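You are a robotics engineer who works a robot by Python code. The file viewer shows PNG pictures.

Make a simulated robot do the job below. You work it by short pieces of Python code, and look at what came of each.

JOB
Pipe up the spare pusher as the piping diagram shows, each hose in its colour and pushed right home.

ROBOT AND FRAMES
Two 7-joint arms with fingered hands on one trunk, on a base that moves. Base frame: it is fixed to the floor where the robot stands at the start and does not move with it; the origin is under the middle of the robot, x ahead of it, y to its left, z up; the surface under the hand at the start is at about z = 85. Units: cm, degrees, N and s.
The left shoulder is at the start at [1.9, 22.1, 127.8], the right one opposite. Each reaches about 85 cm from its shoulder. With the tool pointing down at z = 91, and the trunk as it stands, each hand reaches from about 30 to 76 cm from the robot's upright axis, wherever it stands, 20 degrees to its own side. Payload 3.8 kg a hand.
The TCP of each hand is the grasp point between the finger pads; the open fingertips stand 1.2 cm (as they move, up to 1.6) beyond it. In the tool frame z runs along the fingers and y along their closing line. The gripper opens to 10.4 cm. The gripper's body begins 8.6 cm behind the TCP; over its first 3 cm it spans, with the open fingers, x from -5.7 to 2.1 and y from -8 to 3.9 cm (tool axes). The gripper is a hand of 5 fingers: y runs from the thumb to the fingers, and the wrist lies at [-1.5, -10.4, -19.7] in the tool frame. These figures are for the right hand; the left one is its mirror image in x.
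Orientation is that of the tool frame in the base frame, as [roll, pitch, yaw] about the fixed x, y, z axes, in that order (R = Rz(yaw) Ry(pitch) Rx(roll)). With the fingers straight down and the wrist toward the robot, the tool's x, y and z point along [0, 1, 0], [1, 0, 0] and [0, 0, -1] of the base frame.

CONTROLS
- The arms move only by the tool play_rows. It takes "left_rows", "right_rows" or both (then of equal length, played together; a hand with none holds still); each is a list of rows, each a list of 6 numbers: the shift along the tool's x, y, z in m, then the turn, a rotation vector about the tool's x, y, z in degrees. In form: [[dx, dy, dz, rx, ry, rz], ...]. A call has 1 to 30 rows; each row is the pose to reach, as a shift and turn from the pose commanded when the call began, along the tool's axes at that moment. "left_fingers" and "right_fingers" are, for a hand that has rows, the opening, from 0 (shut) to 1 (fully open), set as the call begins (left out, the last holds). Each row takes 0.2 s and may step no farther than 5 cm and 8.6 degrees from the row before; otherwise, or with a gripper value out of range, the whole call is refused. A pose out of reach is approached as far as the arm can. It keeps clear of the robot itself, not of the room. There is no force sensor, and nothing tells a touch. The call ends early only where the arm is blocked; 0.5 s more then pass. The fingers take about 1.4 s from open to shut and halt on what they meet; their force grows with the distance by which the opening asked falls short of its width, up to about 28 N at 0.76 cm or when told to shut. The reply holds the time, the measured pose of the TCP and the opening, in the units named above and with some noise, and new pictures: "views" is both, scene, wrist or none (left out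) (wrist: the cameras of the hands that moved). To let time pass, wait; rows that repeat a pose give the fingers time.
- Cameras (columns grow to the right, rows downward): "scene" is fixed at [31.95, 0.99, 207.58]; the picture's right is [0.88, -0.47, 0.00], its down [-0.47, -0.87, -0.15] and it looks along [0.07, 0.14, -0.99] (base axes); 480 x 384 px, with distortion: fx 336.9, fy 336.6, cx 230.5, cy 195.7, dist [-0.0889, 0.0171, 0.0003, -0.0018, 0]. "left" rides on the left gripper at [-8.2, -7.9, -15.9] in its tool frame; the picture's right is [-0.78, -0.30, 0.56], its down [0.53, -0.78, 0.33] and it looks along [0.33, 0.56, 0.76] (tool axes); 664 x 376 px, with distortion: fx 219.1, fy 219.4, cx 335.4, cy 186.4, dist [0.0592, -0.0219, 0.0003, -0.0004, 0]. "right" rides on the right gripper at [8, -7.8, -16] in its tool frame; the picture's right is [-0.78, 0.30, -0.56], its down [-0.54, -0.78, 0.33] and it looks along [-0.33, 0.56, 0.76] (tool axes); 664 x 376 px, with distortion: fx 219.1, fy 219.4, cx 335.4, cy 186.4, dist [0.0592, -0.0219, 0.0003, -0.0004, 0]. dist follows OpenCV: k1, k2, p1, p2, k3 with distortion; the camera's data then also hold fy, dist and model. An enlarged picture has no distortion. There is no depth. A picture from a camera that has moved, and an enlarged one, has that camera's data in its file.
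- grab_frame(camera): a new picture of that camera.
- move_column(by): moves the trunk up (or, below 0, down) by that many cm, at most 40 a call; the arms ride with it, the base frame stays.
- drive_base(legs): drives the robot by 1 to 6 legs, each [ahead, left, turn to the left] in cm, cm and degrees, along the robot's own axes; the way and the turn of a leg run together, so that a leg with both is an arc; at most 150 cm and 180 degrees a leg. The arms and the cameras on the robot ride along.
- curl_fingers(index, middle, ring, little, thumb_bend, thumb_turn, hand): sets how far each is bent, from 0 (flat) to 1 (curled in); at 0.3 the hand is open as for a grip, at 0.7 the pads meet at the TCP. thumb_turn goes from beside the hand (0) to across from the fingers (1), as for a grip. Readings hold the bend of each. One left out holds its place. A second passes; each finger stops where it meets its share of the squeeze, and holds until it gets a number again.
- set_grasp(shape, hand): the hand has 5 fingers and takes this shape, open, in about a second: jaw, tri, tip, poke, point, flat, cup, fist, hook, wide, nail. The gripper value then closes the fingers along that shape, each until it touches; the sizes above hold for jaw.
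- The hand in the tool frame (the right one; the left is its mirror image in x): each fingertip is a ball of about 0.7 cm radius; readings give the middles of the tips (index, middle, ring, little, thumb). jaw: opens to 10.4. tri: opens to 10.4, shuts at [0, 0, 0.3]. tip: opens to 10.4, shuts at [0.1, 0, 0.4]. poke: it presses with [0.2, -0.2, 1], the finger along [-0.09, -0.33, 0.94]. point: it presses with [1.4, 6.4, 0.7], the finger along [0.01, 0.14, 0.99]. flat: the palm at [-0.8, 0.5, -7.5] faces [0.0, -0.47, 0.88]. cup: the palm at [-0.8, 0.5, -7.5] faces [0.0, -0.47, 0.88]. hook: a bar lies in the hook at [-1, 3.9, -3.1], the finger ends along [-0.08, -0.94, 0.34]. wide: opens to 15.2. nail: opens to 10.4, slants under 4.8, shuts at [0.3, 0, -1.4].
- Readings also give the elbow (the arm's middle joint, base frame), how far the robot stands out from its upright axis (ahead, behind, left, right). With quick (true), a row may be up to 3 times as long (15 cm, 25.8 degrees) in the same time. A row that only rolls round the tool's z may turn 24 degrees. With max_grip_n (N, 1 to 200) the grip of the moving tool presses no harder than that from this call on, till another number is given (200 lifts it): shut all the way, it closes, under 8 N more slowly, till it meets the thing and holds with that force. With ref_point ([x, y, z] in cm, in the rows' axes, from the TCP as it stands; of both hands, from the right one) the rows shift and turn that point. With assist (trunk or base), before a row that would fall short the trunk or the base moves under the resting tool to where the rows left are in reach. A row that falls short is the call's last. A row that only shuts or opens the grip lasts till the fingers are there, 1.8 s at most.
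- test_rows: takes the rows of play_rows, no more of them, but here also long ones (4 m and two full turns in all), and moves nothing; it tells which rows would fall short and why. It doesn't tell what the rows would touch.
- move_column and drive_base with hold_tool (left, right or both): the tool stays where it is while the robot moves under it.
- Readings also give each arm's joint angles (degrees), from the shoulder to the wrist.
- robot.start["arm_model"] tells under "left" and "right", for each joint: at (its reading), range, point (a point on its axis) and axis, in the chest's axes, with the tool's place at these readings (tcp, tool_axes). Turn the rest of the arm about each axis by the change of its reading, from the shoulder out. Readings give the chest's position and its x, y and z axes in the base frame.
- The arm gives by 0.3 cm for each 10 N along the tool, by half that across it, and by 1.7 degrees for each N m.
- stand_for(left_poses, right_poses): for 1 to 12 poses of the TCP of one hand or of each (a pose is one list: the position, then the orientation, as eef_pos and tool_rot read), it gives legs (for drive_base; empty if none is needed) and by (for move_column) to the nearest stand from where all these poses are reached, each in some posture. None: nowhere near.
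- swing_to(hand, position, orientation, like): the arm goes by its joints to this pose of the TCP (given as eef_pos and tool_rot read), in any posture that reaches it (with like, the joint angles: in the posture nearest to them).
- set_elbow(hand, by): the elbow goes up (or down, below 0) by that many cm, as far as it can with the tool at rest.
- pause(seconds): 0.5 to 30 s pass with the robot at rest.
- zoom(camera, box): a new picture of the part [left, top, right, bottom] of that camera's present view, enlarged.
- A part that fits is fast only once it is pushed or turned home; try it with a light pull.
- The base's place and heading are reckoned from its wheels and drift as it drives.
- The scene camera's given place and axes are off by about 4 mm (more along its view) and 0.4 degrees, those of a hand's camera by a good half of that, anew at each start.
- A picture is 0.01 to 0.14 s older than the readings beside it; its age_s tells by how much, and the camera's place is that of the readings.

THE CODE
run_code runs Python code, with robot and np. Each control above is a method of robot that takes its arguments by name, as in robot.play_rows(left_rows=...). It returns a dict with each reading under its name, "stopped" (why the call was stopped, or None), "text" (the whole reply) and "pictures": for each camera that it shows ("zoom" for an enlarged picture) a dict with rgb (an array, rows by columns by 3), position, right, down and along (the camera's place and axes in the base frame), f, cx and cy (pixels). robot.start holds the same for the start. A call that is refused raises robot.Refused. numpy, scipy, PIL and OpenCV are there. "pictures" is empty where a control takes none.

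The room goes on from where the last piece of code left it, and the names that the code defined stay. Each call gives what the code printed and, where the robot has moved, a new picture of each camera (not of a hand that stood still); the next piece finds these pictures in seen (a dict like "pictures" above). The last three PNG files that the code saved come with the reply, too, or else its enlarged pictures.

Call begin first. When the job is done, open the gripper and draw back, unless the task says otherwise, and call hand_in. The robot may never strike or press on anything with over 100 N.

Request:
begin()

```text
The code runs in /workdir/runs/start0.
time: 0.0
left_eef_pos: [43.12, 32.65, 118.22]
left_tool_rot: [179.9, 0.0, 90.0]
left_gripper_width: 10.36
left_shape: jaw
left_bend: [0.3, 0.3, 0.3, 0.3, 0.3, 0.97]
left_fingertips: [[-0.61, 5.8, 0.34], [1.08, 5.86, 0.42], [2.83, 5.99, -0.02], [4.31, 5.71, -1.88], [-0.05, -5.87, 0.2]]
left_joint angles: [31.5, 74.4, -5.5, 124.1, 69.9, -88.1, 34.2]
left_elbow: [8.3, 50.28, 122.1]
right_eef_pos: [56.55, -9.31, 121.93]
right_tool_rot: [-180.0, 0.0, 90.0]
right_gripper_width: 10.38
right_shape: jaw
right_bend: [0.3, 0.3, 0.3, 0.3, 0.3, 0.97]
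right_fingertips: [[0.55, 5.73, 0.36], [-1.07, 5.91, 0.45], [-2.78, 5.94, -0.05], [-4.35, 5.7, -1.86], [-0.03, -5.87, 0.14]]
right_joint angles: [85.5, 29.3, -58.7, 91.3, -126.8, 96.0, -130.6]
right_elbow: [28.51, -34.17, 126.24]
trunk travel left (down, up): [-35.0, 10.7]
robot x, y, heading: [-0.17, -0.04, -0.0]
stands out: [64.1, 31.6, 57.7, 42.0]
chest position: [-2.14, -0.0, 127.96]
chest axes: [[0.9995, 0.0, -0.0317], [0.0, 1.0, -0.0001], [0.0317, 0.0001, 0.9995]]
at 0 s; pictures: scene, right, left
```

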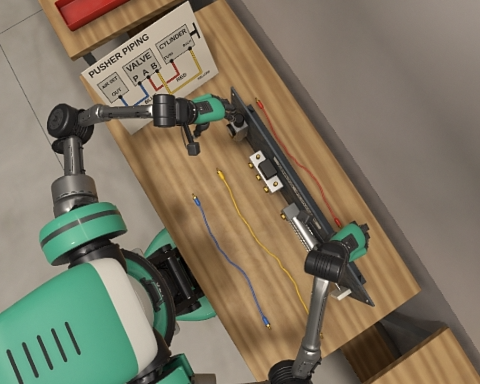

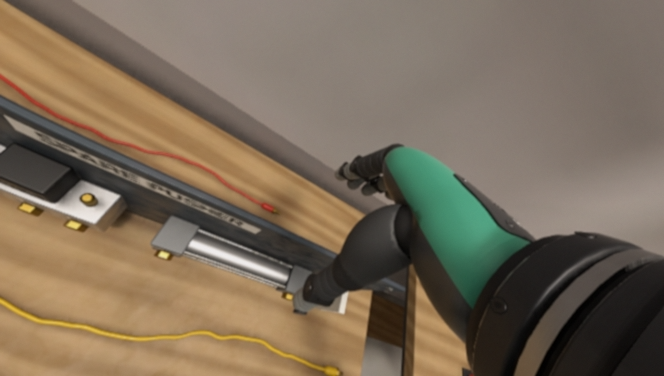

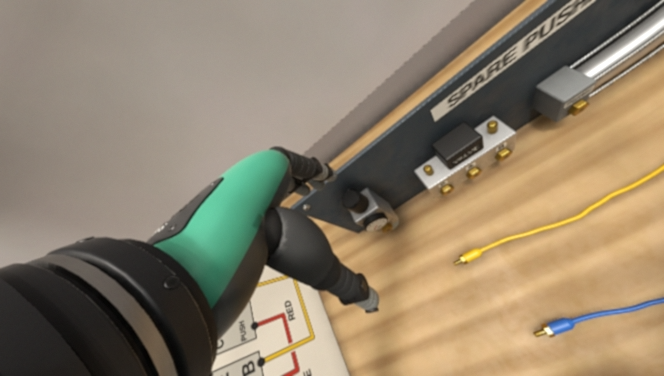

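```python
from PIL import Image
import cv2
def sv(p,name):
    Image.fromarray(np.asarray(p['rgb']).astype(np.uint8)).save(name)
r=robot.zoom(camera='scene',box=[80,0,220,140]); sv(r['pictures']['zoom'],'a.png'); print({k:v for k,v in r['pictures']['zoom'].items() if k!='rgb'})
r=robot.zoom(camera='scene',box=[200,80,340,220]); sv(r['pictures']['zoom'],'b.png')
r=robot.zoom(camera='scene',box=[170,160,390,360]); sv(r['pictures']['zoom'],'c.png')
print(robot.start.keys())
print(robot.start['arm_model'])
print({k:{a:b for a,b in v.items() if a!='rgb'} for k,v in robot.start['pictures'].items()})
```

```text
{'position': array([ 31.95,   0.99, 207.58]), 'right': array([ 0.882 , -0.4713,  0.    ]), 'down': array([-0.4657, -0.8715, -0.1533]), 'along': array([ 0.0722,  0.1352, -0.9882]), 'f': 866.7, 'cx': 455.6, 'cy': 527.7, 'age_s': 0.026}
dict_keys(['stopped', 'text', 'time', 'left_eef_pos', 'left_tool_rot', 'left_gripper_width', 'left_shape', 'left_bend', 'left_fingertips', 'left_joint angles', 'left_elbow', 'right_eef_pos', 'right_tool_rot', 'right_gripper_width', 'right_shape', 'right_bend', 'right_fingertips', 'right_joint angles', 'right_elbow', 'trunk travel left (down, up)', 'robot x, y, heading', 'stands out', 'chest position', 'chest axes', 'pictures', 'arm_model'])
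{'left': {'at': [31.46, 74.45, -5.55, 124.09, 69.91, -88.12, 34.17], 'range': [[-66.0, 170.0], [-23.0, 147.0], [-147.0, 147.0], [2.0, 144.0], [-164.0, 164.0], [-115.0, 115.0], [-172.0, 172.0]], 'point': [[3.97, 15.2, 0.03], [3.97, 22.1, 0.03], [5.2, 30.54, -1.98], [10.71, 50.16, -5.35], [19.52, 46.58, -0.01], [34.35, 34.06, 10.98], [37.8, 34.06, 6.7]], 'axis': [[0.0, -1.0, -0.0001], [0.8529, 0.0, 0.522], [-0.1399, -0.9634, 0.2286], [0.4181, -0.2668, -0.8683], [-0.6648, 0.5615, -0.4926], [-0.4377, -0.8273, -0.3522], [-0.6268, -0.0001, 0.7791]], 'slides': [False, False, False, False, False, False, False], 'tcp': [45.42, 32.56, -8.4], 'tool_axes': [[0.0001, 1.0, 0.0002], [0.9995, -0.0001, 0.0317], [0.0317, 0.0002, -0.9995]]}, 'right': {'at': [85.52, 29.28, -58.69, 91.25, -126.76, 96.04, -130.56], 'range': [[-66.0, 170.0], [-23.0, 147.0], [-147.0, 147.0], [2.0, 144.0], [-164.0, 164.0], [-115.0, 115.0], [-172.0, 172.0]], 'point': [[3.97, -15.22, 0.02], [3.97, -22.12, 0.02], [11.59, -26.4, -0.57], [30.72, -34.2, -0.52], [37.92, -27.67, 4.42], [47.68, -10.81, 15.28], [51.13, -10.81, 10.99]], 'axis': [[0.0, -1.0, -0.0001], [-0.0778, 0.0001, -0.997], [0.8696, -0.4891, -0.0679], [-0.1869, -0.4534, 0.8715], [0.4379, 0.7557, 0.487], [-0.5927, 0.65, -0.4756], [0.6261, 0.0004, -0.7797]], 'slides': [False, False, False, False, False, False, False], 'tcp': [58.73, -9.31, -4.11], 'tool_axes': [[-0.0004, 1.0, 0.0001], [0.9995, 0.0004, 0.0308], [0.0308, 0.0002, -0.9995]]}}
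{'scene': {'position': array([ 31.95,   0.99, 207.58]), 'right': array([ 0.882 , -0.4713,  0.    ]), 'down': array([-0.4657, -0.8715, -0.1533]), 'along': array([ 0.0722,  0.1352, -0.9882]), 'f': 336.9, 'cx': 230.5, 'cy': 195.7, 'fy': 336.6, 'dist': array([-0.0889,  0.0171,  0.0003, -0.0018,  0.    ]), 'model': 'radial', 'age_s': 0.026}, 'right': {'position': array([ 48.75,  -1.22, 138.03]), 'right': array([ 0.2967, -0.7762,  0.5562]), 'down': array([-0.7766, -0.5351, -0.3325]), 'along': array([ 0.5558, -0.3334, -0.7616]), 'f': 219.1, 'cx': 335.4, 'cy': 186.4, 'fy': 219.4, 'dist': array([ 0.0592, -0.0219,  0.0003, -0.0004,  0.    ]), 'model': 'radial', 'age_s': 0.027}, 'left': {'position': array([ 35.27,  24.56, 133.92]), 'right': array([-0.2966, -0.7759, -0.5568]), 'down': array([-0.776 ,  0.5357, -0.333 ]), 'along': array([ 0.5566,  0.3333, -0.7609]), 'f': 219.1, 'cx': 335.4, 'cy': 186.4, 'fy': 219.4, 'dist': array([ 0.0592, -0.0219,  0.0003, -0.0004,  0.    ]), 'model': 'radial', 'age_s': 0.042}}
at 0 s; pictures: a.png, b.png, c.png
```

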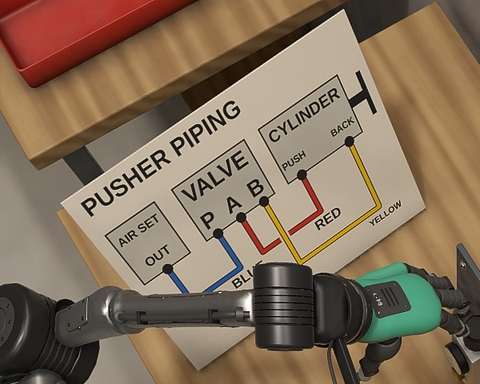

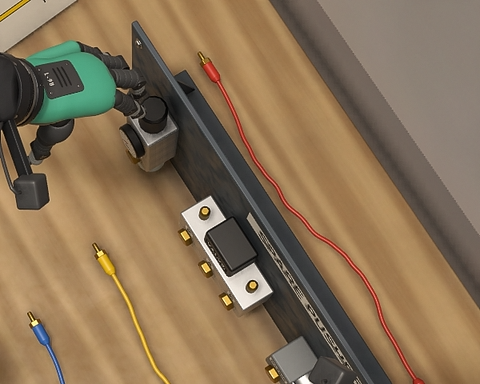

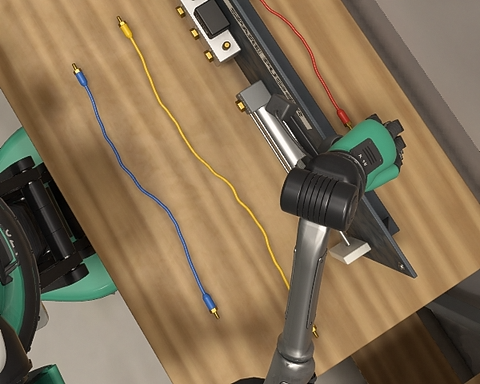

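```python
from scipy.spatial.transform import Rotation as Rot
np.set_printoptions(precision=2,suppress=True)
def ray(p,u,v):
    d=p.get('dist',None)
    fy=p.get('fy',p['f'])
    if d is not None:
        K=np.array([[p['f'],0,p['cx']],[0,fy,p['cy']],[0,0,1]],float)
        x,y=cv2.undistortPointsIter(np.array([[[u,v]]],float),K,np.array(d,float),None,None,(3,100,1e-9))[0,0]
    else:
        x=(u-p['cx'])/p['f'];y=(v-p['cy'])/fy
    r=x*np.array(p['right'])+y*np.array(p['down'])+np.array(p['along'])
    return np.array(p['position'],float),r/np.linalg.norm(r)
def onz(p,u,v,z):
    o,r=ray(p,u,v); return o+r*(z-o[2])/r[2]
def onx(p,u,v,x):
    o,r=ray(p,u,v); return o+r*(x-o[0])/r[0]
def proj(p,P):
    P=np.array(P,float)-p['position']
    c=np.array([P@p['right'],P@p['down'],P@p['along']])
    d=p.get('dist',None)
    K=np.array([[p['f'],0,p['cx']],[0,p.get('fy',p['f']),p['cy']],[0,0,1]],float)
    return cv2.projectPoints(c.reshape(1,3),np.zeros(3),np.zeros(3),K,np.zeros(5) if d is None else np.array(d,float))[0].ravel()
def tri(*obs):
    A=np.zeros((3,3));b=np.zeros(3);rs=[]
    for p,u,v in obs:
        o,r=ray(p,u,v);M=np.eye(3)-np.outer(r,r);A+=M;b+=M@o;rs.append((o,M))
    X=np.linalg.solve(A,b)
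    return X,np.array([np.linalg.norm(M@(X-o)) for o,M in rs])
def Z(cam,box,name=None):
    p=robot.zoom(camera=cam,box=[int(b) for b in box])['pictures']['zoom']
    if name: sv(p,name)
    return p
S0=robot.start['pictures']
zl=Z('left',[400,90,540,210],'a.png')
zl2=Z('left',[310,160,430,260],'b.png')
zr=Z('right',[130,190,370,330],'c.png')
print(zl['rgb'].shape,zr['rgb'].shape)
print(tri((S0['scene'],195,196),(S0['left'],535,334)))
print(tri((S0['scene'],218,168),(S0['left'],455,263)))
print(tri((S0['scene'],250,165),(S0['left'],446,190)))
print(tri((S0['scene'],282,218),(S0['left'],579,107),(S0['right'],163,255)))
for uv in [(195,196),(270,328),(218,168),(313,338),(258,99),(341,227),(233,87),(373,304),(420,291),(222,0),(255,385),(107,80)]:
    print(uv,onz(S0['scene'],*uv,85))
```

```text
(377, 664, 3) (377, 664, 3)
(array([28.83, 24.23, 84.54]), array([0.58, 0.58]))
(array([41.15, 28.8 , 86.16]), array([0.5, 0.5]))
(array([51.35, 22.97, 92.24]), array([0.31, 0.31]))
(array([52.13,  1.89, 92.93]), array([0.34, 0.06, 0.29]))
(195, 196) [29.32 23.82 85.  ]
(270, 328) [ 30.97 -30.41  85.  ]
(218, 168) [41.73 29.19 85.  ]
(313, 338) [ 42.67 -40.81  85.  ]
(258, 99) [68.3 46.3 85. ]
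(341, 227) [ 71.23 -11.63  85.  ]
(233, 87) [62.11 55.31 85.  ]
(373, 304) [ 67.58 -41.22  85.  ]
(420, 291) [ 85.48 -46.05  85.  ]
(222, 0) [76.95 92.57 85.  ]
(255, 385) [ 17.07 -45.07  85.  ]
(107, 80) [19.61 82.01 85.  ]
at 0 s; pictures: a.png, b.png, c.png
```

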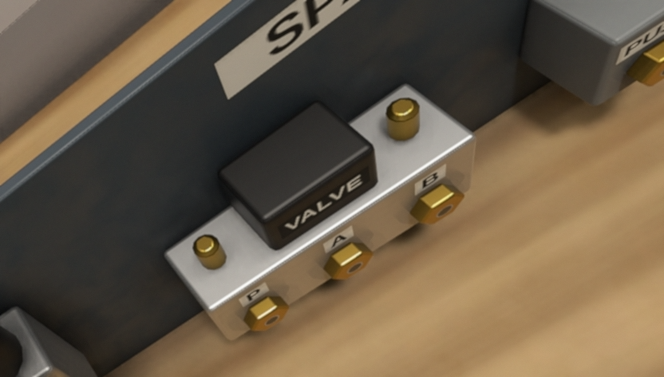

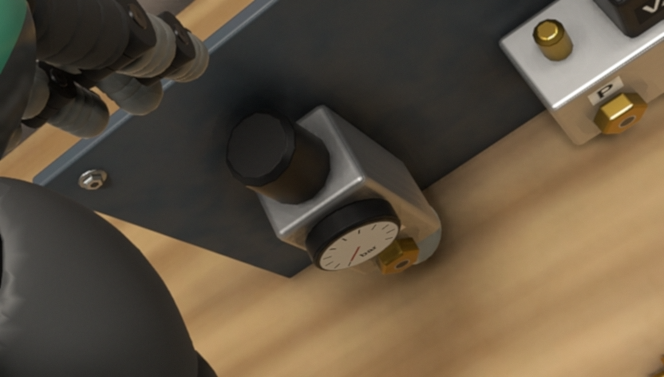

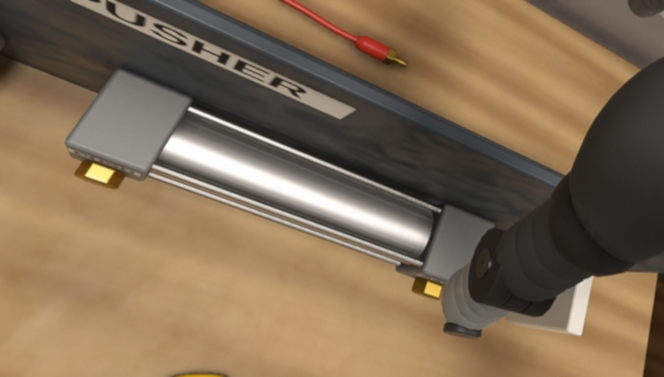

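```python
import time
ST=dict(robot.start)
def upd(r):
    for k,v in r.items():
        if k not in('pictures',): ST[k]=v
    if r.get('stopped'): print('STOPPED:',r['stopped'])
    return r
def RM(rpy): return Rot.from_euler('xyz',rpy,degrees=True).as_matrix()
def RPY(R): return Rot.from_matrix(R).as_euler('xyz',degrees=True)
def pose(h): return np.array(ST[h+'_eef_pos'],float),RM(ST[h+'_tool_rot'])
def RX(a): return Rot.from_euler('x',a,degrees=True).as_matrix()
def RY(a): return Rot.from_euler('y',a,degrees=True).as_matrix()
def RZ(a): return Rot.from_euler('z',a,degrees=True).as_matrix()
R0=RM([180,0,90])
CMD={h:pose(h) for h in('left','right')}
def sync(h): CMD[h]=pose(h)
def mkrows(h,P,R=None,step=3.0,astep=7.0,n=None):
    p0,Rc=CMD[h]
    if R is None: R=Rc
    d=Rc.T@(np.array(P,float)-p0); rv=Rot.from_matrix(Rc.T@R).as_rotvec(degrees=True)
    if n is None: n=max(1,int(np.ceil(max(np.linalg.norm(d)/step,np.linalg.norm(rv)/astep))))
    return [list(map(float,np.r_[d*(i/n)/100,rv*(i/n)])) for i in range(1,n+1)]
def test(h,P,R=None):
    rows=mkrows(h,P,R,step=5,astep=8.5)
    if len(rows)>30: rows=mkrows(h,P,R,n=30)
    r=robot.test_rows(**{h+'_rows':rows}); return r['text']
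def move(h,P,R=None,step=3.0,astep=7.0,f=None,views=None,grip=None,quiet=False,**kw):
    P=np.array(P,float)
    if R is None: R=CMD[h][1]
    while True:
        rows=mkrows(h,P,R,step,astep); last=len(rows)<=30; rows=rows[:30]
        a={h+'_rows':rows}; a.update(kw)
        if f is not None: a[h+'_fingers']=f
        if grip is not None: a['max_grip_n']=grip
        if views and last: a['views']=views
        r=upd(robot.play_rows(**a))
        p0,Rc=CMD[h]; e=np.array(rows[-1])
        CMD[h]=(p0+Rc@e[:3]*100,Rc@Rot.from_rotvec(e[3:],degrees=True).as_matrix())
        if r.get('stopped'):
            print(r['text']); sync(h); break
        if last: break
    p,Rm=pose(h)
    if not quiet: print(h,'at',p,'err',p-P,'rot err',Rot.from_matrix(Rm@R.T).as_rotvec(degrees=True),'w',ST[h+'_gripper_width'],'J',np.round(ST[h+'_joint angles']))
    return r
def grab(c,name=None):
    r=robot.grab_frame(camera=c); p=r['pictures'][c]
    if name: sv(p,name)
    return p
print(onz(S0['left'],320,292,85),onz(S0['left'],345,376,85))
print('panel top left',tri((S0['left'],295,205),(S0['scene'],238,86)))
print('panel bottom left',onz(S0['left'],358,233,85))
print(test('left',[36,30,108],RY(-25)@R0))
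print(test('right',[36,-15,108],RY(-25)@R0))
print(test('right',[48,12,93],RZ(-90)@R0))
print(test('right',[48,12,93],RZ(90)@R0))
```

```text
[46.85 60.21 85.  ] [30.39 59.   85.  ]
panel top left (array([ 58.79,  46.56, 104.46]), array([0.36, 0.36]))
panel bottom left [55.19 44.76 85.  ]
left hand would fall short: row 2, 3 (row 2: joint 4 at its end (1 is at the shoulder); short by 1.6 cm and 3.0 degrees; the last pose is in reach with the trunk moved by 10.0 cm; with assist the robot looks for a place from which the rows are in reach)
left fingertips at the last pose, as now bent (base frame): [[41.3, 29.3, 110.0], [41.4, 31.0, 110.0], [41.4, 32.7, 110.4], [40.3, 34.2, 112.0], [30.7, 29.9, 105.2]]
right hand would fall short: row 5, 6 (row 5: joint 4 at its end (1 is at the shoulder); short by 3.2 cm and 3.0 degrees; the last pose is in reach with the trunk moved by -30.0 cm; with assist the robot looks for a place from which the rows are in reach)
right fingertips at the last pose, as now bent (base frame): [[41.3, -14.4, 110.2], [41.5, -16.1, 110.2], [41.3, -17.8, 110.5], [40.3, -19.3, 112.2], [30.7, -15.0, 105.4]]
right hand would fall short: row 10, 11 (row 10: joint 2 at its end (1 is at the shoulder); short by 1.7 cm and 4.0 degrees; no clear posture reaches the last pose from here; it does with the base 7.1 cm ahead and 7.1 to the left; it does with the tool turned by [30.0, 0.0, 0.0] degrees about the base axes; with assist the robot looks for a place from which the rows are in reach)
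right fingertips at the last pose, as now bent (base frame): [[48.5, 6.2, 92.7], [46.8, 6.1, 92.6], [45.1, 6.1, 93.0], [43.6, 6.3, 94.9], [47.9, 17.9, 92.8]]
right hand would fall short: row 8, 9, 10, 11 (row 8: joint 7 at its end (1 is at the shoulder); short by 3.3 cm and 8.0 degrees; another posture of the arm reaches the last pose; with assist the robot looks for a place from which the rows are in reach)
right fingertips at the last pose, as now bent (base frame): [[47.3, 17.8, 92.7], [49.0, 17.9, 92.6], [50.7, 17.9, 93.0], [52.2, 17.7, 94.9], [47.9, 6.1, 92.8]]
at 0 s; pictures: scene
```

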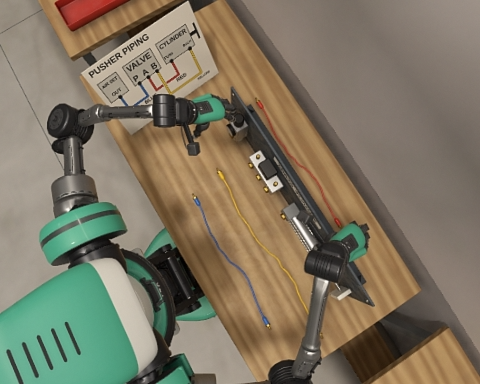

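```python
AM=robot.start['arm_model']
def fk_chest(h,q,full=False):
    m=AM[h];T=np.eye(4);pts=[]
    for i in range(7):
        a=np.array(m['axis'][i]);a/=np.linalg.norm(a);p=np.array(m['point'][i])
        pts.append((T@np.r_[p,1])[:3])
        R=Rot.from_rotvec(a*np.radians(q[i]-m['at'][i])).as_matrix()
        Ti=np.eye(4);Ti[:3,:3]=R;Ti[:3,3]=p-R@p;T=T@Ti
    P=(T@np.r_[m['tcp'],1])[:3];R=T[:3,:3]@np.array(m['tool_axes']).T
    return (P,R,np.array(pts)) if full else (P,R)
def chest(): return np.array(ST['chest position'],float),np.array(ST['chest axes'],float).T
from scipy.optimize import least_squares
def ik(h,P,R,q0=None,ch=None,margin=3,reg=0.002):
    c,Rc=ch if ch is not None else chest()
    Pl=Rc.T@(np.array(P,float)-c);Rl=Rc.T@R
    rg=np.array(AM[h]['range']);lo=rg[:,0]+margin;hi=rg[:,1]-margin
    q0=np.clip(np.array(ST[h+'_joint angles'] if q0 is None else q0,float),lo+.1,hi-.1)
    def f(q):
        p,r=fk_chest(h,q)
        return np.r_[p-Pl,Rot.from_matrix(r@Rl.T).as_rotvec()*30,(q-q0)*reg]
    s=least_squares(f,q0,bounds=(lo,hi),max_nfev=60)
    q=s.x;pts=fk_chest(h,q,True)[2]@Rc.T+c
    return q,np.linalg.norm(s.fun[:6]),pts
print(test('left',[44,32,108],RY(-25)@R0))
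print(test('right',[45,-15,108],RY(-25)@R0))
```

```text
every row is in reach
left fingertips at the last pose, as now bent (base frame): [[49.3, 31.3, 110.0], [49.4, 33.0, 110.0], [49.4, 34.7, 110.4], [48.3, 36.2, 112.0], [38.7, 31.9, 105.2]]
every row is in reach
right fingertips at the last pose, as now bent (base frame): [[50.3, -14.4, 110.2], [50.5, -16.1, 110.1], [50.3, -17.8, 110.5], [49.3, -19.3, 112.1], [39.7, -15.0, 105.4]]
at 0 s; pictures: scene
```

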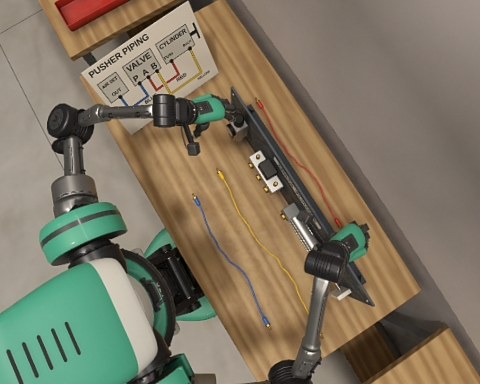

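```python
move('left',[44,32,108],RY(-25)@R0)
move('right',[45,-15,120],RY(-15)@R0)
move('right',[45,-15,108],RY(-25)@R0)
V1={'L':grab('left'),'R':grab('right'),'S':grab('scene')}
print(ST['text'])
```

```text
left at [ 43.88  32.12 107.84] err [-0.12  0.12 -0.16] rot err [ 0.2  0.1 -0.2] w 10.37 J [-20.  47.  22. 139.  32. -58.  26.]
right at [ 44.83 -14.92 120.01] err [-0.17  0.08  0.01] rot err [-0.1  0.1 -0.1] w 10.39 J [  74.   57.  -54.  134. -132.   93. -115.]
right at [ 45.11 -14.91 108.03] err [0.11 0.09 0.03] rot err [ 0.2 -0.  -0.2] w 10.39 J [  93.   64. -106.  140. -164.   74.  -87.]
time: 6.0
left_eef_pos: [43.98, 32.16, 107.77]
left_tool_rot: [155.2, -0.1, 89.8]
left_gripper_width: 10.37
left_shape: jaw
left_bend: [0.3, 0.3, 0.3, 0.3, 0.3, 0.97]
left_fingertips: [[-0.61, 5.8, 0.34], [1.08, 5.86, 0.42], [2.83, 5.99, -0.02], [4.31, 5.71, -1.88], [-0.05, -5.87, 0.2]]
left_joint angles: [-20.0, 46.9, 21.5, 138.5, 31.6, -57.7, 26.5]
left_elbow: [-2.59, 44.35, 109.22]
right_eef_pos: [45.11, -14.91, 108.03]
right_tool_rot: [155.0, -0.2, 89.8]
right_gripper_width: 10.39
right_shape: jaw
right_bend: [0.3, 0.3, 0.3, 0.3, 0.3, 0.97]
right_fingertips: [[0.55, 5.73, 0.36], [-1.07, 5.91, 0.45], [-2.78, 5.94, -0.05], [-4.35, 5.7, -1.86], [-0.03, -5.87, 0.14]]
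right_joint angles: [92.9, 64.1, -105.8, 140.2, -164.5, 74.2, -87.0]
right_elbow: [17.04, -47.09, 127.33]
right joints allow a turn about the tool's z of: [300.0, -60.0]
trunk travel left (down, up): [-35.0, 10.7]
robot x, y, heading: [-0.17, -0.04, -0.0]
stands out: [51.6, 31.6, 52.0, 53.4]
chest position: [-2.15, -0.03, 128.18]
chest axes: [[0.9996, 0.0, -0.0299], [0.0, 1.0, 0.0], [0.0299, 0.0, 0.9996]]
at 6 s; pictures: scene, right, left
```

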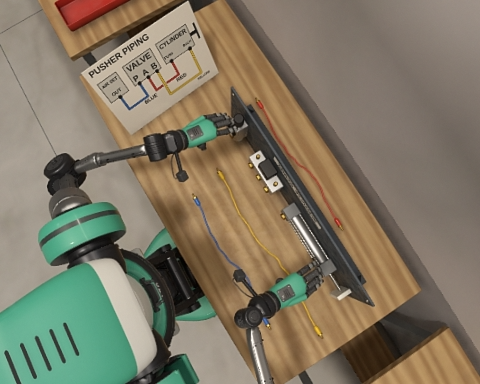

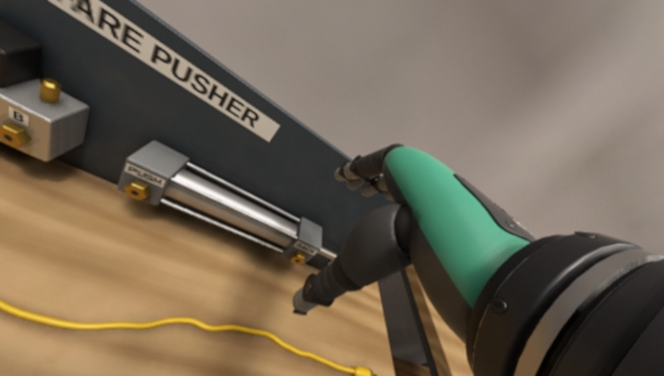

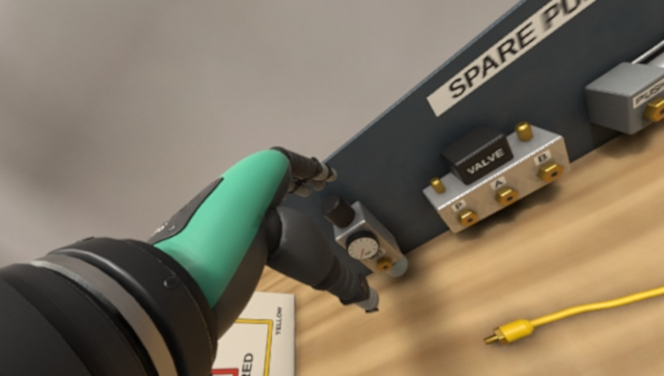

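```python
V1['out']=Z('left',[310,220,420,282],'a.png')
V1['valve']=Z('left',[440,150,580,230],'b.png')
V1['plug']=Z('left',[460,300,570,362],'c.png')
```

```text
at 6 s; pictures: a.png, b.png, c.png
```

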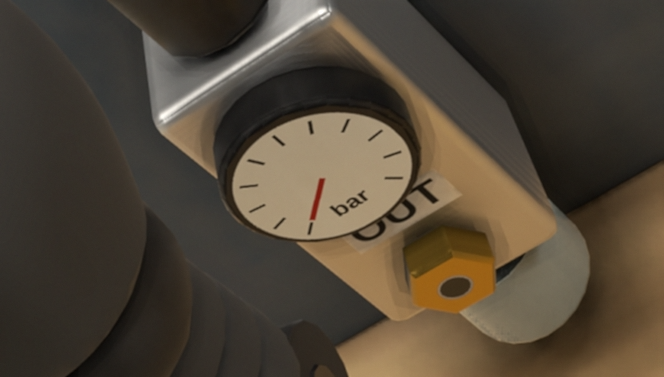

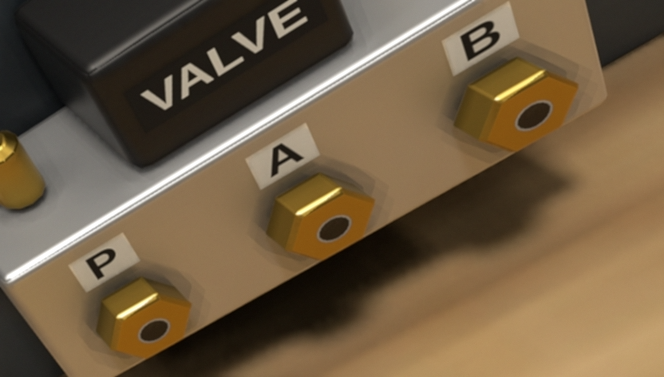

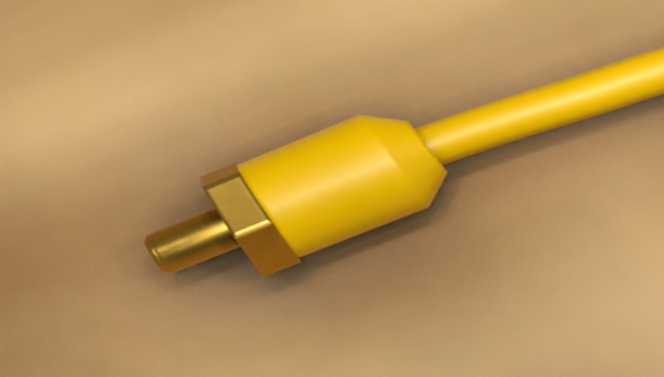

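```python
V1['push']=Z('right',[90,155,200,217],'a.png')
V1['back']=Z('right',[245,220,355,282],'b.png')
V1['diag']=Z('scene',[80,10,220,140],'c.png')
```

```text
at 6 s; pictures: a.png, b.png, c.png
```

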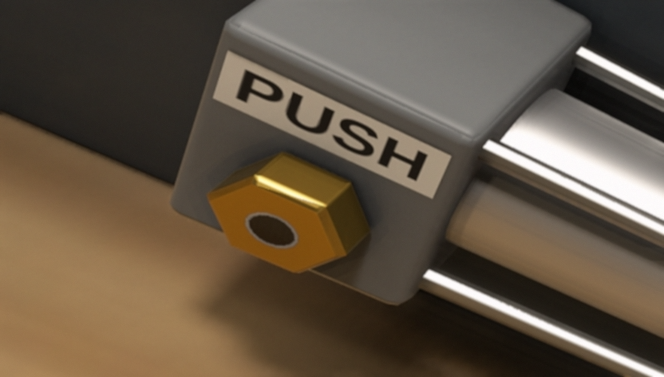

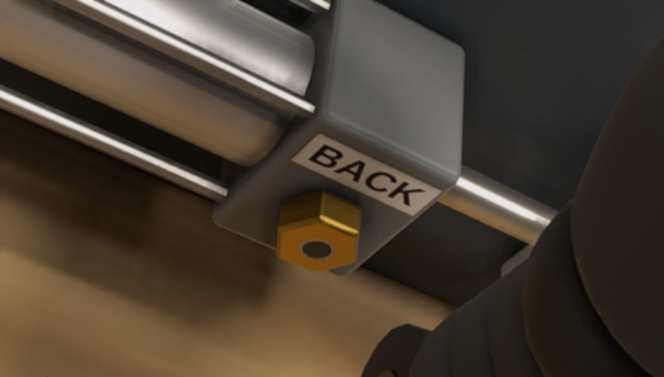

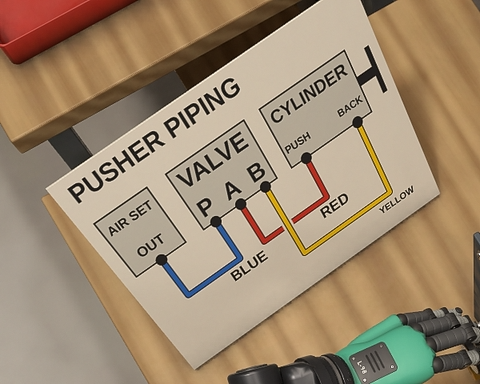

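```python
P_=tri((zl,267,319),(V1['valve'],154,330));A_=tri((zl,355,267),(V1['valve'],334,228));B_=tri((zl,445,211),(V1['valve'],534,116));O_=tri((zl2,402,264),(V1['out'],454,287))
print(O_,P_,A_,B_)
print(tri((V1['push'],271,230),(V1['L'],657,112),(V1['S'],281,218)))
print(onx(V1['push'],271,230,51),onx(V1['back'],317,249,51))
p=V1['plug']
for n,uv in dict(tip=(156,254),hexf=(228,228),hexb=(268,212),cone=(390,160),end=(432,145),s1=(300,140),s2=(345,238),t1=(185,222),t2=(203,262),h1=(540,87),h2=(553,118)).items(): print(n,onz(p,*uv,85.7))
print({k:v for k,v in V1['L'].items() if k!='rgb'})
```

```text
(array([49.65, 35.52, 92.32]), array([0.01, 0.01])) (array([50.82, 22.67, 91.87]), array([0.09, 0.09])) (array([50.79, 17.62, 92.33]), array([0.01, 0.01])) (array([51.03, 12.69, 92.39]), array([0.01, 0.01]))
(array([52.03,  1.97, 92.24]), array([0.22, 0.14, 0.23]))
[51.    1.75 93.37] [ 51.   -18.79  95.02]
tip [40.59 28.89 85.7 ]
hexf [40.64 27.53 85.7 ]
hexb [40.69 26.78 85.7 ]
cone [40.87 24.55 85.7 ]
end [40.9  23.83 85.7 ]
s1 [41.56 25.65 85.7 ]
s2 [40.01 25.89 85.7 ]
t1 [40.92 28.15 85.7 ]
t2 [40.27 28.21 85.7 ]
h1 [41.21 21.85 85.7 ]
h2 [40.75 21.99 85.7 ]
{'position': array([ 30.06,  24.09, 118.98]), 'right': array([-0.04, -0.77, -0.63]), 'down': array([-0.57,  0.54, -0.63]), 'along': array([ 0.82,  0.33, -0.46]), 'f': 219.1, 'cx': 335.4, 'cy': 186.4, 'fy': 219.4, 'dist': array([ 0.06, -0.02,  0.  , -0.  ,  0.  ]), 'model': 'radial', 'age_s': 0.025}
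at 6 s; pictures: none, as the robot has not moved
```

```python
np.set_printoptions(precision=3,suppress=True)
t=time.time()
for i in range(6):
    r=robot.grab_frame(camera='left');p=r['pictures']['left']
    print(r.get('time'),r.get('left_eef_pos'),r.get('left_tool_rot'),p['position'],p['right'],p['along'])
print(r.keys(),time.time()-t)
for i in range(3):
    r=robot.zoom(camera='left',box=[310,220,420,282]);p=r['pictures']['zoom']
    print(r.get('time'),r.get('left_eef_pos'),p['position'],p['right'],p['along'],p['f'],p['cx'],p['cy'])
for i in range(4):
    r=robot.pause(seconds=0.5);print(r['time'],r['left_eef_pos'],r['left_tool_rot'],r['left_joint angles'])
print(CMD['left'][0],RPY(CMD['left'][1]))
```

```text
None None None [ 30.06  24.09 118.98] [-0.038 -0.774 -0.632] [ 0.824  0.333 -0.458]
None None None [ 30.06  24.09 118.98] [-0.038 -0.774 -0.632] [ 0.824  0.333 -0.458]
None None None [ 30.06  24.09 118.98] [-0.038 -0.774 -0.632] [ 0.824  0.333 -0.458]
None None None [ 30.06  24.09 118.98] [-0.038 -0.774 -0.632] [ 0.824  0.333 -0.458]
None None None [ 30.06  24.09 118.98] [-0.038 -0.774 -0.632] [ 0.824  0.333 -0.458]
None None None [ 30.06  24.09 118.98] [-0.038 -0.774 -0.632] [ 0.824  0.333 -0.458]
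dict_keys(['stopped', 'text', 'taken', 'pictures']) 2.6833064556121826
None None [ 30.06  24.09 118.98] [-0.038 -0.774 -0.632] [ 0.824  0.333 -0.458] 1332.2 153.8 -200.0
None None [ 30.06  24.09 118.98] [-0.038 -0.774 -0.632] [ 0.824  0.333 -0.458] 1332.2 153.8 -200.0
None None [ 30.06  24.09 118.98] [-0.038 -0.774 -0.632] [ 0.824  0.333 -0.458] 1332.2 153.8 -200.0
6.5 [43.98, 32.16, 107.76] [155.2, -0.1, 89.8] [-20.0, 46.9, 21.5, 138.5, 31.6, -57.7, 26.5]
7.0 [43.98, 32.16, 107.76] [155.2, -0.1, 89.8] [-20.0, 46.9, 21.5, 138.5, 31.6, -57.7, 26.5]
7.6 [43.98, 32.16, 107.76] [155.2, -0.1, 89.8] [-20.0, 46.9, 21.5, 138.5, 31.6, -57.7, 26.5]
8.1 [43.98, 32.16, 107.76] [155.2, -0.1, 89.8] [-20.0, 46.9, 21.5, 138.5, 31.6, -57.7, 26.5]
[ 44.  32. 108.] [155.   0.  90.]
at 8 s; pictures: scene, 035_zoom.png, 036_zoom.png, 037_zoom.png
```

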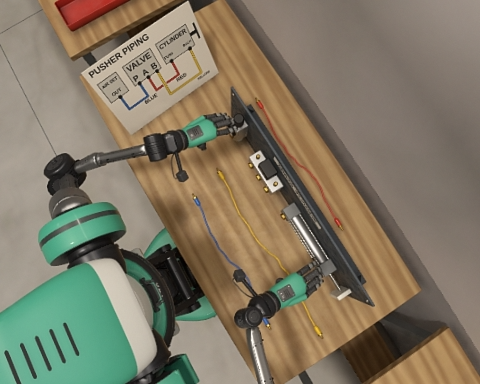

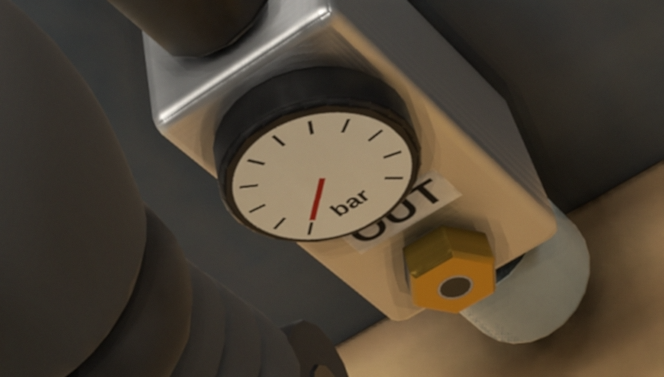

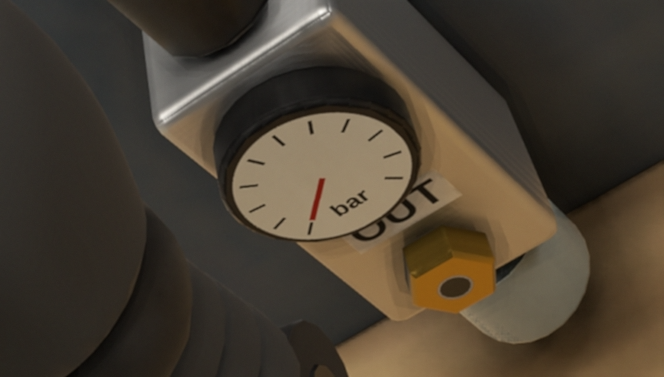

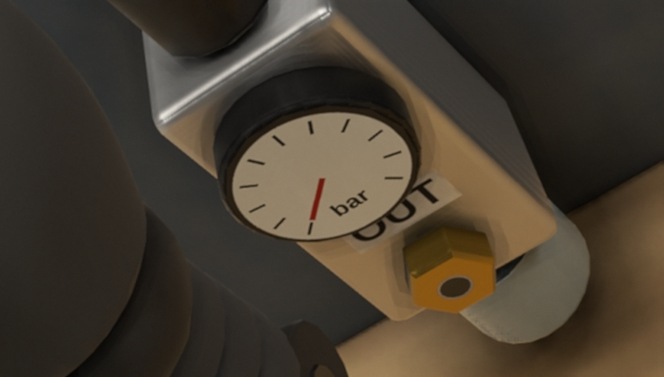

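```python
def fing(h,f,grip=None,n=1,views=None):
    a={h+'_rows':[[0,0,0,0,0,0]]*n,h+'_fingers':float(f)}
    if grip is not None:a['max_grip_n']=grip
    if views:a['views']=views
    r=upd(robot.play_rows(**a));print(h,'w',ST[h+'_gripper_width'],'bend',ST[h+'_bend'],'tips',ST[h+'_fingertips']);return r
upd(robot.set_grasp(shape='tri',hand='right'));upd(robot.set_grasp(shape='tip',hand='left'))
for f in (0.4,0.25,0.15):
    fing('right',f);fing('left',f)
Z('right',[260,110,480,300],'a.png');Z('left',[200,110,420,300],'b.png');Z('scene',[250,240,350,320],'c.png')
```

```text
right w 4.12 bend [0.54, 0.54, 0.95, 0.96, 0.54, 1.0] tips [[0.9, 2.66, 0.44], [-0.85, 2.82, 0.39], [-2.52, -0.72, -5.44], [-3.61, -0.8, -6.22], [0.12, -2.88, 0.31]]
left w 4.06 bend [0.54, 0.93, 0.95, 0.96, 0.54, 1.0] tips [[-0.02, 2.7, 0.48], [0.94, -0.38, -4.66], [2.55, -0.76, -5.47], [3.55, -0.77, -6.17], [-0.02, -2.91, 0.3]]
right w 2.43 bend [0.61, 0.61, 0.95, 0.96, 0.6, 1.0] tips [[0.83, 1.96, 0.4], [-0.87, 1.82, 0.45], [-2.52, -0.72, -5.44], [-3.61, -0.8, -6.22], [-0.05, -1.77, 0.21]]
left w 2.63 bend [0.61, 0.93, 0.95, 0.96, 0.6, 1.0] tips [[0.09, 1.81, 0.4], [0.94, -0.38, -4.66], [2.41, -0.68, -5.54], [3.65, -0.74, -6.26], [-0.05, -1.98, 0.22]]
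right w 1.68 bend [0.68, 0.66, 0.96, 0.97, 0.64, 1.0] tips [[0.87, 1.1, 0.24], [-0.89, 1.32, 0.27], [-2.51, -0.69, -5.56], [-3.65, -0.89, -6.36], [0.13, -1.08, 0.11]]
left w 1.79 bend [0.69, 0.94, 0.96, 0.97, 0.65, 1.0] tips [[-0.18, 1.06, 0.2], [0.93, -0.35, -4.8], [2.42, -0.67, -5.65], [3.7, -0.72, -6.31], [0.03, -0.92, 0.05]]
at 18 s; pictures: scene, right, left, a.png, b.png, c.png
```

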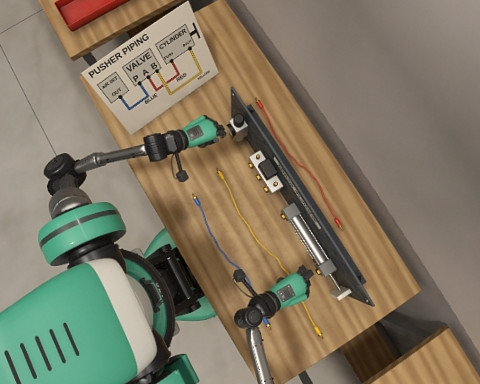

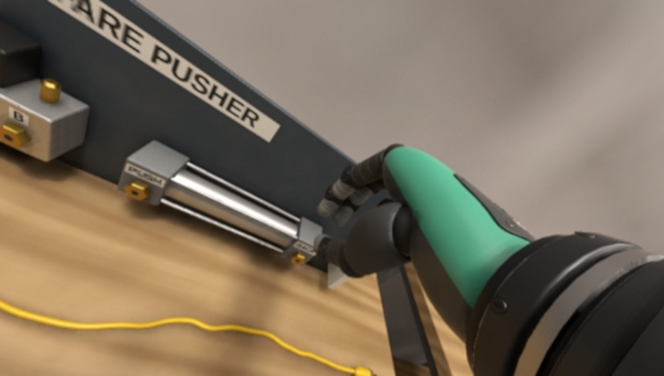

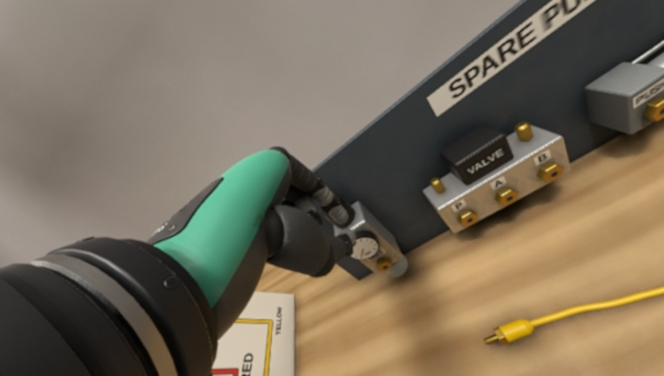

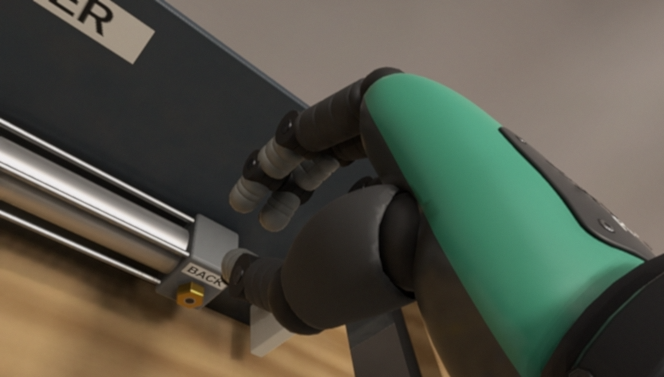

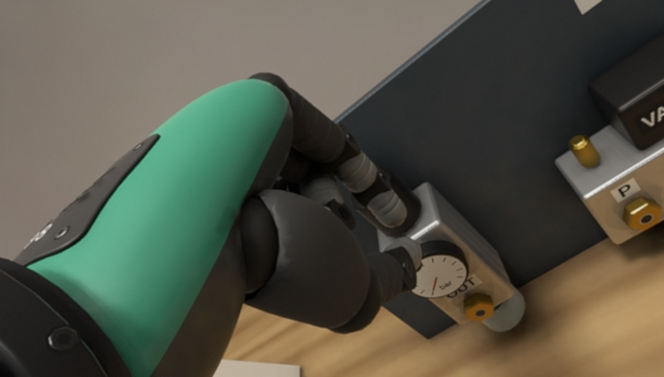

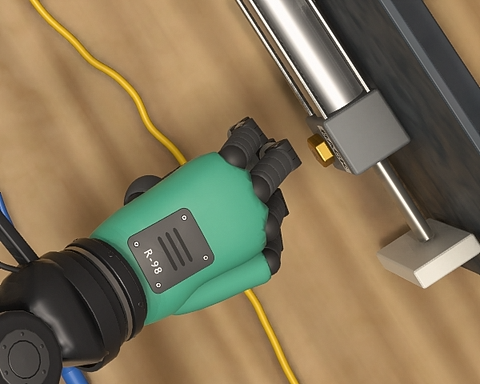

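```python
PORT={'OUT':np.array([49.65,35.52,92.32]),'P':np.array([50.7,22.65,92.2]),'A':np.array([50.8,17.62,92.3]),'B':np.array([51.03,12.69,92.35]),'PUSH':np.array([52.0,1.97,92.3])}
PORT['BACK']=onz(V1['back'],317,249,92.3);print(PORT['BACK'])
def camR(p): return np.array([p['right'],p['down'],p['along']],float).T
def zoomat(cam,full,P,w=110,name=None):
    u,v=proj(full,P);H,W=full['rgb'].shape[:2];h=w*H/W
    if (np.array(P)-full['position'])@full['along']<=0 or not(8<u<W-8 and 8<v<H-8): return None
    l=np.clip(u-w/2,0,W-w-1);t=np.clip(v-h/2,0,H-h-1)
    return Z(cam,[l,t,l+w,t+h],name)
def findhole(z,P,tol=1.3):
    im=z['rgb'].astype(np.float32);im=cv2.GaussianBlur(im,(0,0),1.0)
    R,G,B=im[...,0],im[...,1],im[...,2]
    orange=((R-B)/(R+B+20)>0.48)&(R>1.25*G)&(R>60)
    n,lab,st,cen=cv2.connectedComponentsWithStats((~orange).astype(np.uint8),connectivity=4)
    u=proj(z,P);sc=z['f']/((np.array(P)-z['position'])@z['along']);best=None
    for i in range(1,n):
        a=st[i,4]/sc**2
        if 0.08<a<0.9 and np.linalg.norm(cen[i]-u)<tol*sc:
            m=(lab==i).astype(np.uint8);c=max(cv2.findContours(m,cv2.RETR_EXTERNAL,cv2.CHAIN_APPROX_NONE)[0],key=len)
            if len(c)<8: continue
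            e=cv2.fitEllipse(c);fill=st[i,4]/(np.pi*(e[1][0]+1)*(e[1][1]+1)/4)
            if 0.9<fill<1.1 and (best is None or a>best[1]): best=(np.array(e[0]),a,np.array(e[1])/sc)
    return best
for k,n in (('out','OUT'),('valve','P'),('valve','A'),('valve','B'),('push','PUSH'),('back','BACK')):
    print(n,findhole(V1[k],PORT[n]))
OBS=[]
def survey(h,names=None):
    full=grab(h);out=[]
    for n in names or PORT:
        z=zoomat(h,full,PORT[n])
        if z is None: continue
        b=findhole(z,PORT[n])
        if b is not None:
            out.append((n,z,b[0]))
    OBS.append(dict(h=h,cmd=CMD[h],meas=pose(h),cam=(np.array(full['position']),camR(full)),obs=[(n,{k:v for k,v in z.items() if k!='rgb'},uv) for n,z,uv in out]))
    print(h,[ (n,np.round(uv-proj(z,PORT[n]))) for n,z,uv in out])
    return full
survey('left');f_=survey('right');sv(f_,'a.png')
```

```text
[ 53.205 -20.126  92.3  ]
OUT (array([454.862, 286.891]), np.float64(0.41623737472982175), array([0.557, 0.894]))
P (array([153.649, 330.291]), np.float64(0.5043201994448312), array([0.612, 0.985]))
A (array([333.814, 228.24 ]), np.float64(0.5226166448584091), array([0.607, 1.034]))
B (array([533.454, 115.124]), np.float64(0.5462480341993804), array([0.603, 1.092]))
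PUSH (array([271.182, 229.85 ]), np.float64(0.5664111234415705), array([0.613, 1.126]))
BACK (array([316.534, 249.265]), np.float64(0.4178953396214243), array([0.544, 0.914]))
left [('OUT', array([ 1., -0.])), ('P', array([5., 3.])), ('A', array([-1., -0.])), ('B', array([-2., -2.]))]
right [('B', array([-35., -20.])), ('PUSH', array([-15.,   2.])), ('BACK', array([-1.,  0.]))]
at 18 s; pictures: a.png
```

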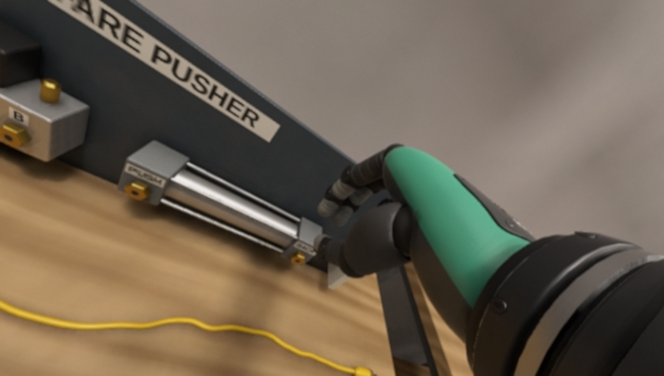

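```python
def safe_move(h,P,R=None,**kw):
    t=test(h,P,R)
    if not t.startswith('every row is in reach'):
        print('SKIP',P,t[:330]);return False
    move(h,P,R,**kw);return True
for P,R in [([44,24,104],RZ(-15)@RY(-20)@R0),([43,18,102],RZ(-40)@RY(-15)@R0),([42,14,100],RZ(-60)@RY(-30)@R0),([43,28,100],RZ(-60)@RY(-30)@R0),([43,36,102],RZ(-35)@RY(-10)@R0),([45,30,106],RZ(-30)@RY(15)@R0),([46,20,108],RZ(0)@RY(0)@R0),([46,22,110],RZ(10)@RY(-25)@R0)]:
    if safe_move('left',P,R): survey('left')
Image.fromarray(np.zeros((8,8,3),np.uint8)).save('a.png')
```

```text
left at [ 43.84  24.04 103.63] err [-0.16  0.04 -0.37] rot err [0.148 0.167 0.   ] w 1.27 J [-12.  52.   5. 136.  36. -54.  22.]
left [('OUT', array([5., 3.])), ('P', array([9., 4.])), ('A', array([5., 1.])), ('B', array([ 5., -2.])), ('PUSH', array([ 24., -10.]))]
left at [ 42.94  18.13 101.72] err [-0.06  0.13 -0.28] rot err [ 0.346  0.101 -0.099] w 1.27 J [  4.  60. -11. 128.  62. -50.  -2.]
left [('B', array([13., -2.])), ('PUSH', array([ 23., -10.])), ('BACK', array([ 15., -10.]))]
left at [42.07 13.96 99.87] err [ 0.07 -0.04 -0.13] rot err [-0.36   0.024 -0.099] w 1.28 J [ -0.  53. -12. 118.  97. -42. -50.]
left [('P', array([24., -6.])), ('A', array([17., -4.])), ('PUSH', array([ 19., -15.]))]
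left at [42.95 27.82 99.74] err [-0.05 -0.18 -0.26] rot err [-0.31  -0.063  0.   ] w 1.28 J [ -8.  54.   8. 103. 116. -59. -70.]
left [('OUT', array([14.,  4.])), ('A', array([ 9., -2.])), ('B', array([ 8., -2.])), ('PUSH', array([ 14., -11.]))]
left at [ 42.92  35.97 101.72] err [-0.08 -0.03 -0.28] rot err [ 0.082 -0.057  0.2  ] w 1.28 J [-28.  70.  27. 114.  93. -49. -28.]
left [('OUT', array([12.,  7.])), ('P', array([18.,  2.])), ('A', array([11.,  4.])), ('B', array([9., 3.])), ('PUSH', array([23., -8.]))]
left at [ 45.03  29.87 105.84] err [ 0.03 -0.13 -0.16] rot err [-0.036  0.137 -0.1  ] w 1.28 J [-36. 119.  26. 108. 108. -47.   1.]
left [('P', array([16.,  6.])), ('A', array([8., 4.])), ('B', array([6., 1.]))]
left at [ 46.19  19.94 107.8 ] err [ 0.19 -0.06 -0.2 ] rot err [ 0.1  0.2 -0.2] w 1.28 J [-33. 133.  28. 125.  68. -44.  80.]
left [('P', array([12.,  8.])), ('A', array([9., 2.])), ('B', array([ 9., -1.])), ('PUSH', array([32., -0.]))]
left at [ 46.01  21.91 109.77] err [ 0.01 -0.09 -0.23] rot err [0.046 0.313 0.   ] w 1.28 J [-36. 125.  26. 140.  25. -66. 114.]
left [('OUT', array([-1., -4.])), ('P', array([1., 1.])), ('A', array([-1., -6.])), ('B', array([  0., -10.])), ('PUSH', array([28., -6.]))]
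at 28 s; pictures: scene, left, a.png
```

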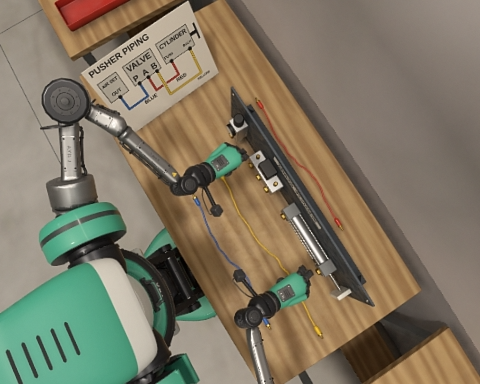

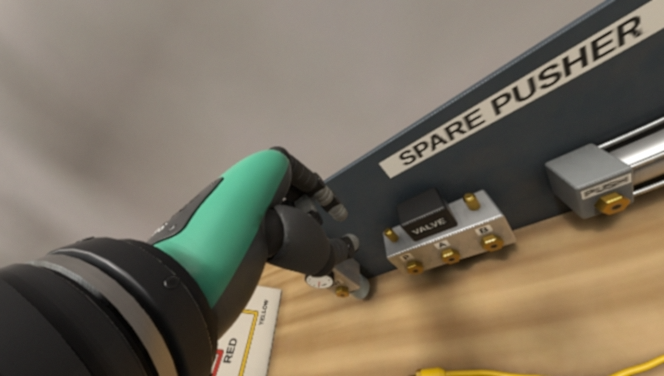

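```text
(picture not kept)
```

```python
safe_move('left',[46,36,114],RZ(-10)@RY(-10)@R0)
for P,R in [([45,-12,104],RZ(15)@RY(-20)@R0),([44,-12,102],RZ(45)@RY(-20)@R0),([44,-2,102],RZ(55)@RY(-30)@R0),([44,8,102],RZ(55)@RY(-15)@R0),([45,8,106],RZ(25)@RY(5)@R0),([46,2,108],RZ(0)@RY(0)@R0),([46,-8,108],RZ(-10)@RY(-20)@R0),([47,-20,106],RZ(10)@RY(-5)@R0)]:
    if safe_move('right',P,R): survey('right')
Image.fromarray(np.zeros((8,8,3),np.uint8)).save('a.png')
```

```text
left at [ 45.98  35.88 113.92] err [-0.02 -0.12 -0.08] rot err [-0.   0.   0.1] w 1.28 J [  6. 128. -18. 121. 104. -16.  20.]
right at [ 44.87 -11.9  104.13] err [-0.13  0.1   0.13] rot err [-0.  -0.   0.1] w 1.45 J [  93.   64. -110.  136. -162.   56.  -96.]
right [('P', array([-39., -22.])), ('A', array([-27., -18.])), ('B', array([-16., -12.])), ('PUSH', array([-10.,   4.]))]
right at [ 43.98 -12.04 102.06] err [-0.02 -0.04  0.06] rot err [ 0.141 -0.141 -0.   ] w 1.45 J [ 103.   71. -123.  127. -136.   17. -139.]
right [('OUT', array([-12., -12.])), ('P', array([-16., -15.])), ('A', array([-10., -11.])), ('B', array([-7., -6.])), ('PUSH', array([-9.,  1.])), ('BACK', array([3., 7.]))]
right at [ 43.88  -2.08 102.03] err [-0.12 -0.08  0.03] rot err [-0.  -0.   0.2] w 1.45 J [  74.   60.  -96.  122. -150.   14. -137.]
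right [('OUT', array([ -8., -12.])), ('P', array([-11., -16.])), ('B', array([-4., -9.]))]
right at [ 43.97   7.97 101.86] err [-0.03 -0.03 -0.14] rot err [-0.164  0.115  0.1  ] w 1.45 J [  86.   35. -100.  112. -133.   35. -136.]
right [('OUT', array([-9., -9.])), ('P', array([-13.,  -9.])), ('A', array([-8., -6.])), ('B', array([-5., -2.])), ('PUSH', array([-6., 19.]))]
right at [ 45.04   7.84 106.  ] err [ 0.04 -0.16  0.  ] rot err [0.187 0.308 0.101] w 1.45 J [  94.   20.  -94.  102. -117.   70. -117.]
right [('OUT', array([-18., -13.])), ('P', array([-18.,  -3.])), ('A', array([-10.,  -3.])), ('B', array([-6., -1.]))]
right at [ 45.79   1.93 108.04] err [-0.21 -0.07  0.04] rot err [ 0.2 -0.2  0.1] w 1.45 J [  96.   25.  -95.  110. -124.   83.  -91.]
right [('P', array([-33.,  -4.])), ('A', array([-20.,  -7.])), ('B', array([-11.,  -5.])), ('PUSH', array([-1., 11.]))]
right at [ 45.81  -7.97 108.02] err [-0.19  0.03  0.02] rot err [ 0.261 -0.249  0.199] w 1.45 J [  98.   40. -105.  130. -150.   91.  -75.]
right [('B', array([-19.,  -6.])), ('PUSH', array([ 0., 11.]))]
right at [ 47.04 -19.85 105.85] err [ 0.04  0.15 -0.15] rot err [-0.214  0.063  0.2  ] w 1.45 J [ 102.   70. -107.  126. -127.   55. -121.]
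right [('A', array([-40., -18.])), ('B', array([-27., -12.])), ('PUSH', array([-23.,   5.])), ('BACK', array([-8.,  3.]))]
at 42 s; pictures: scene, right, left, a.png
```

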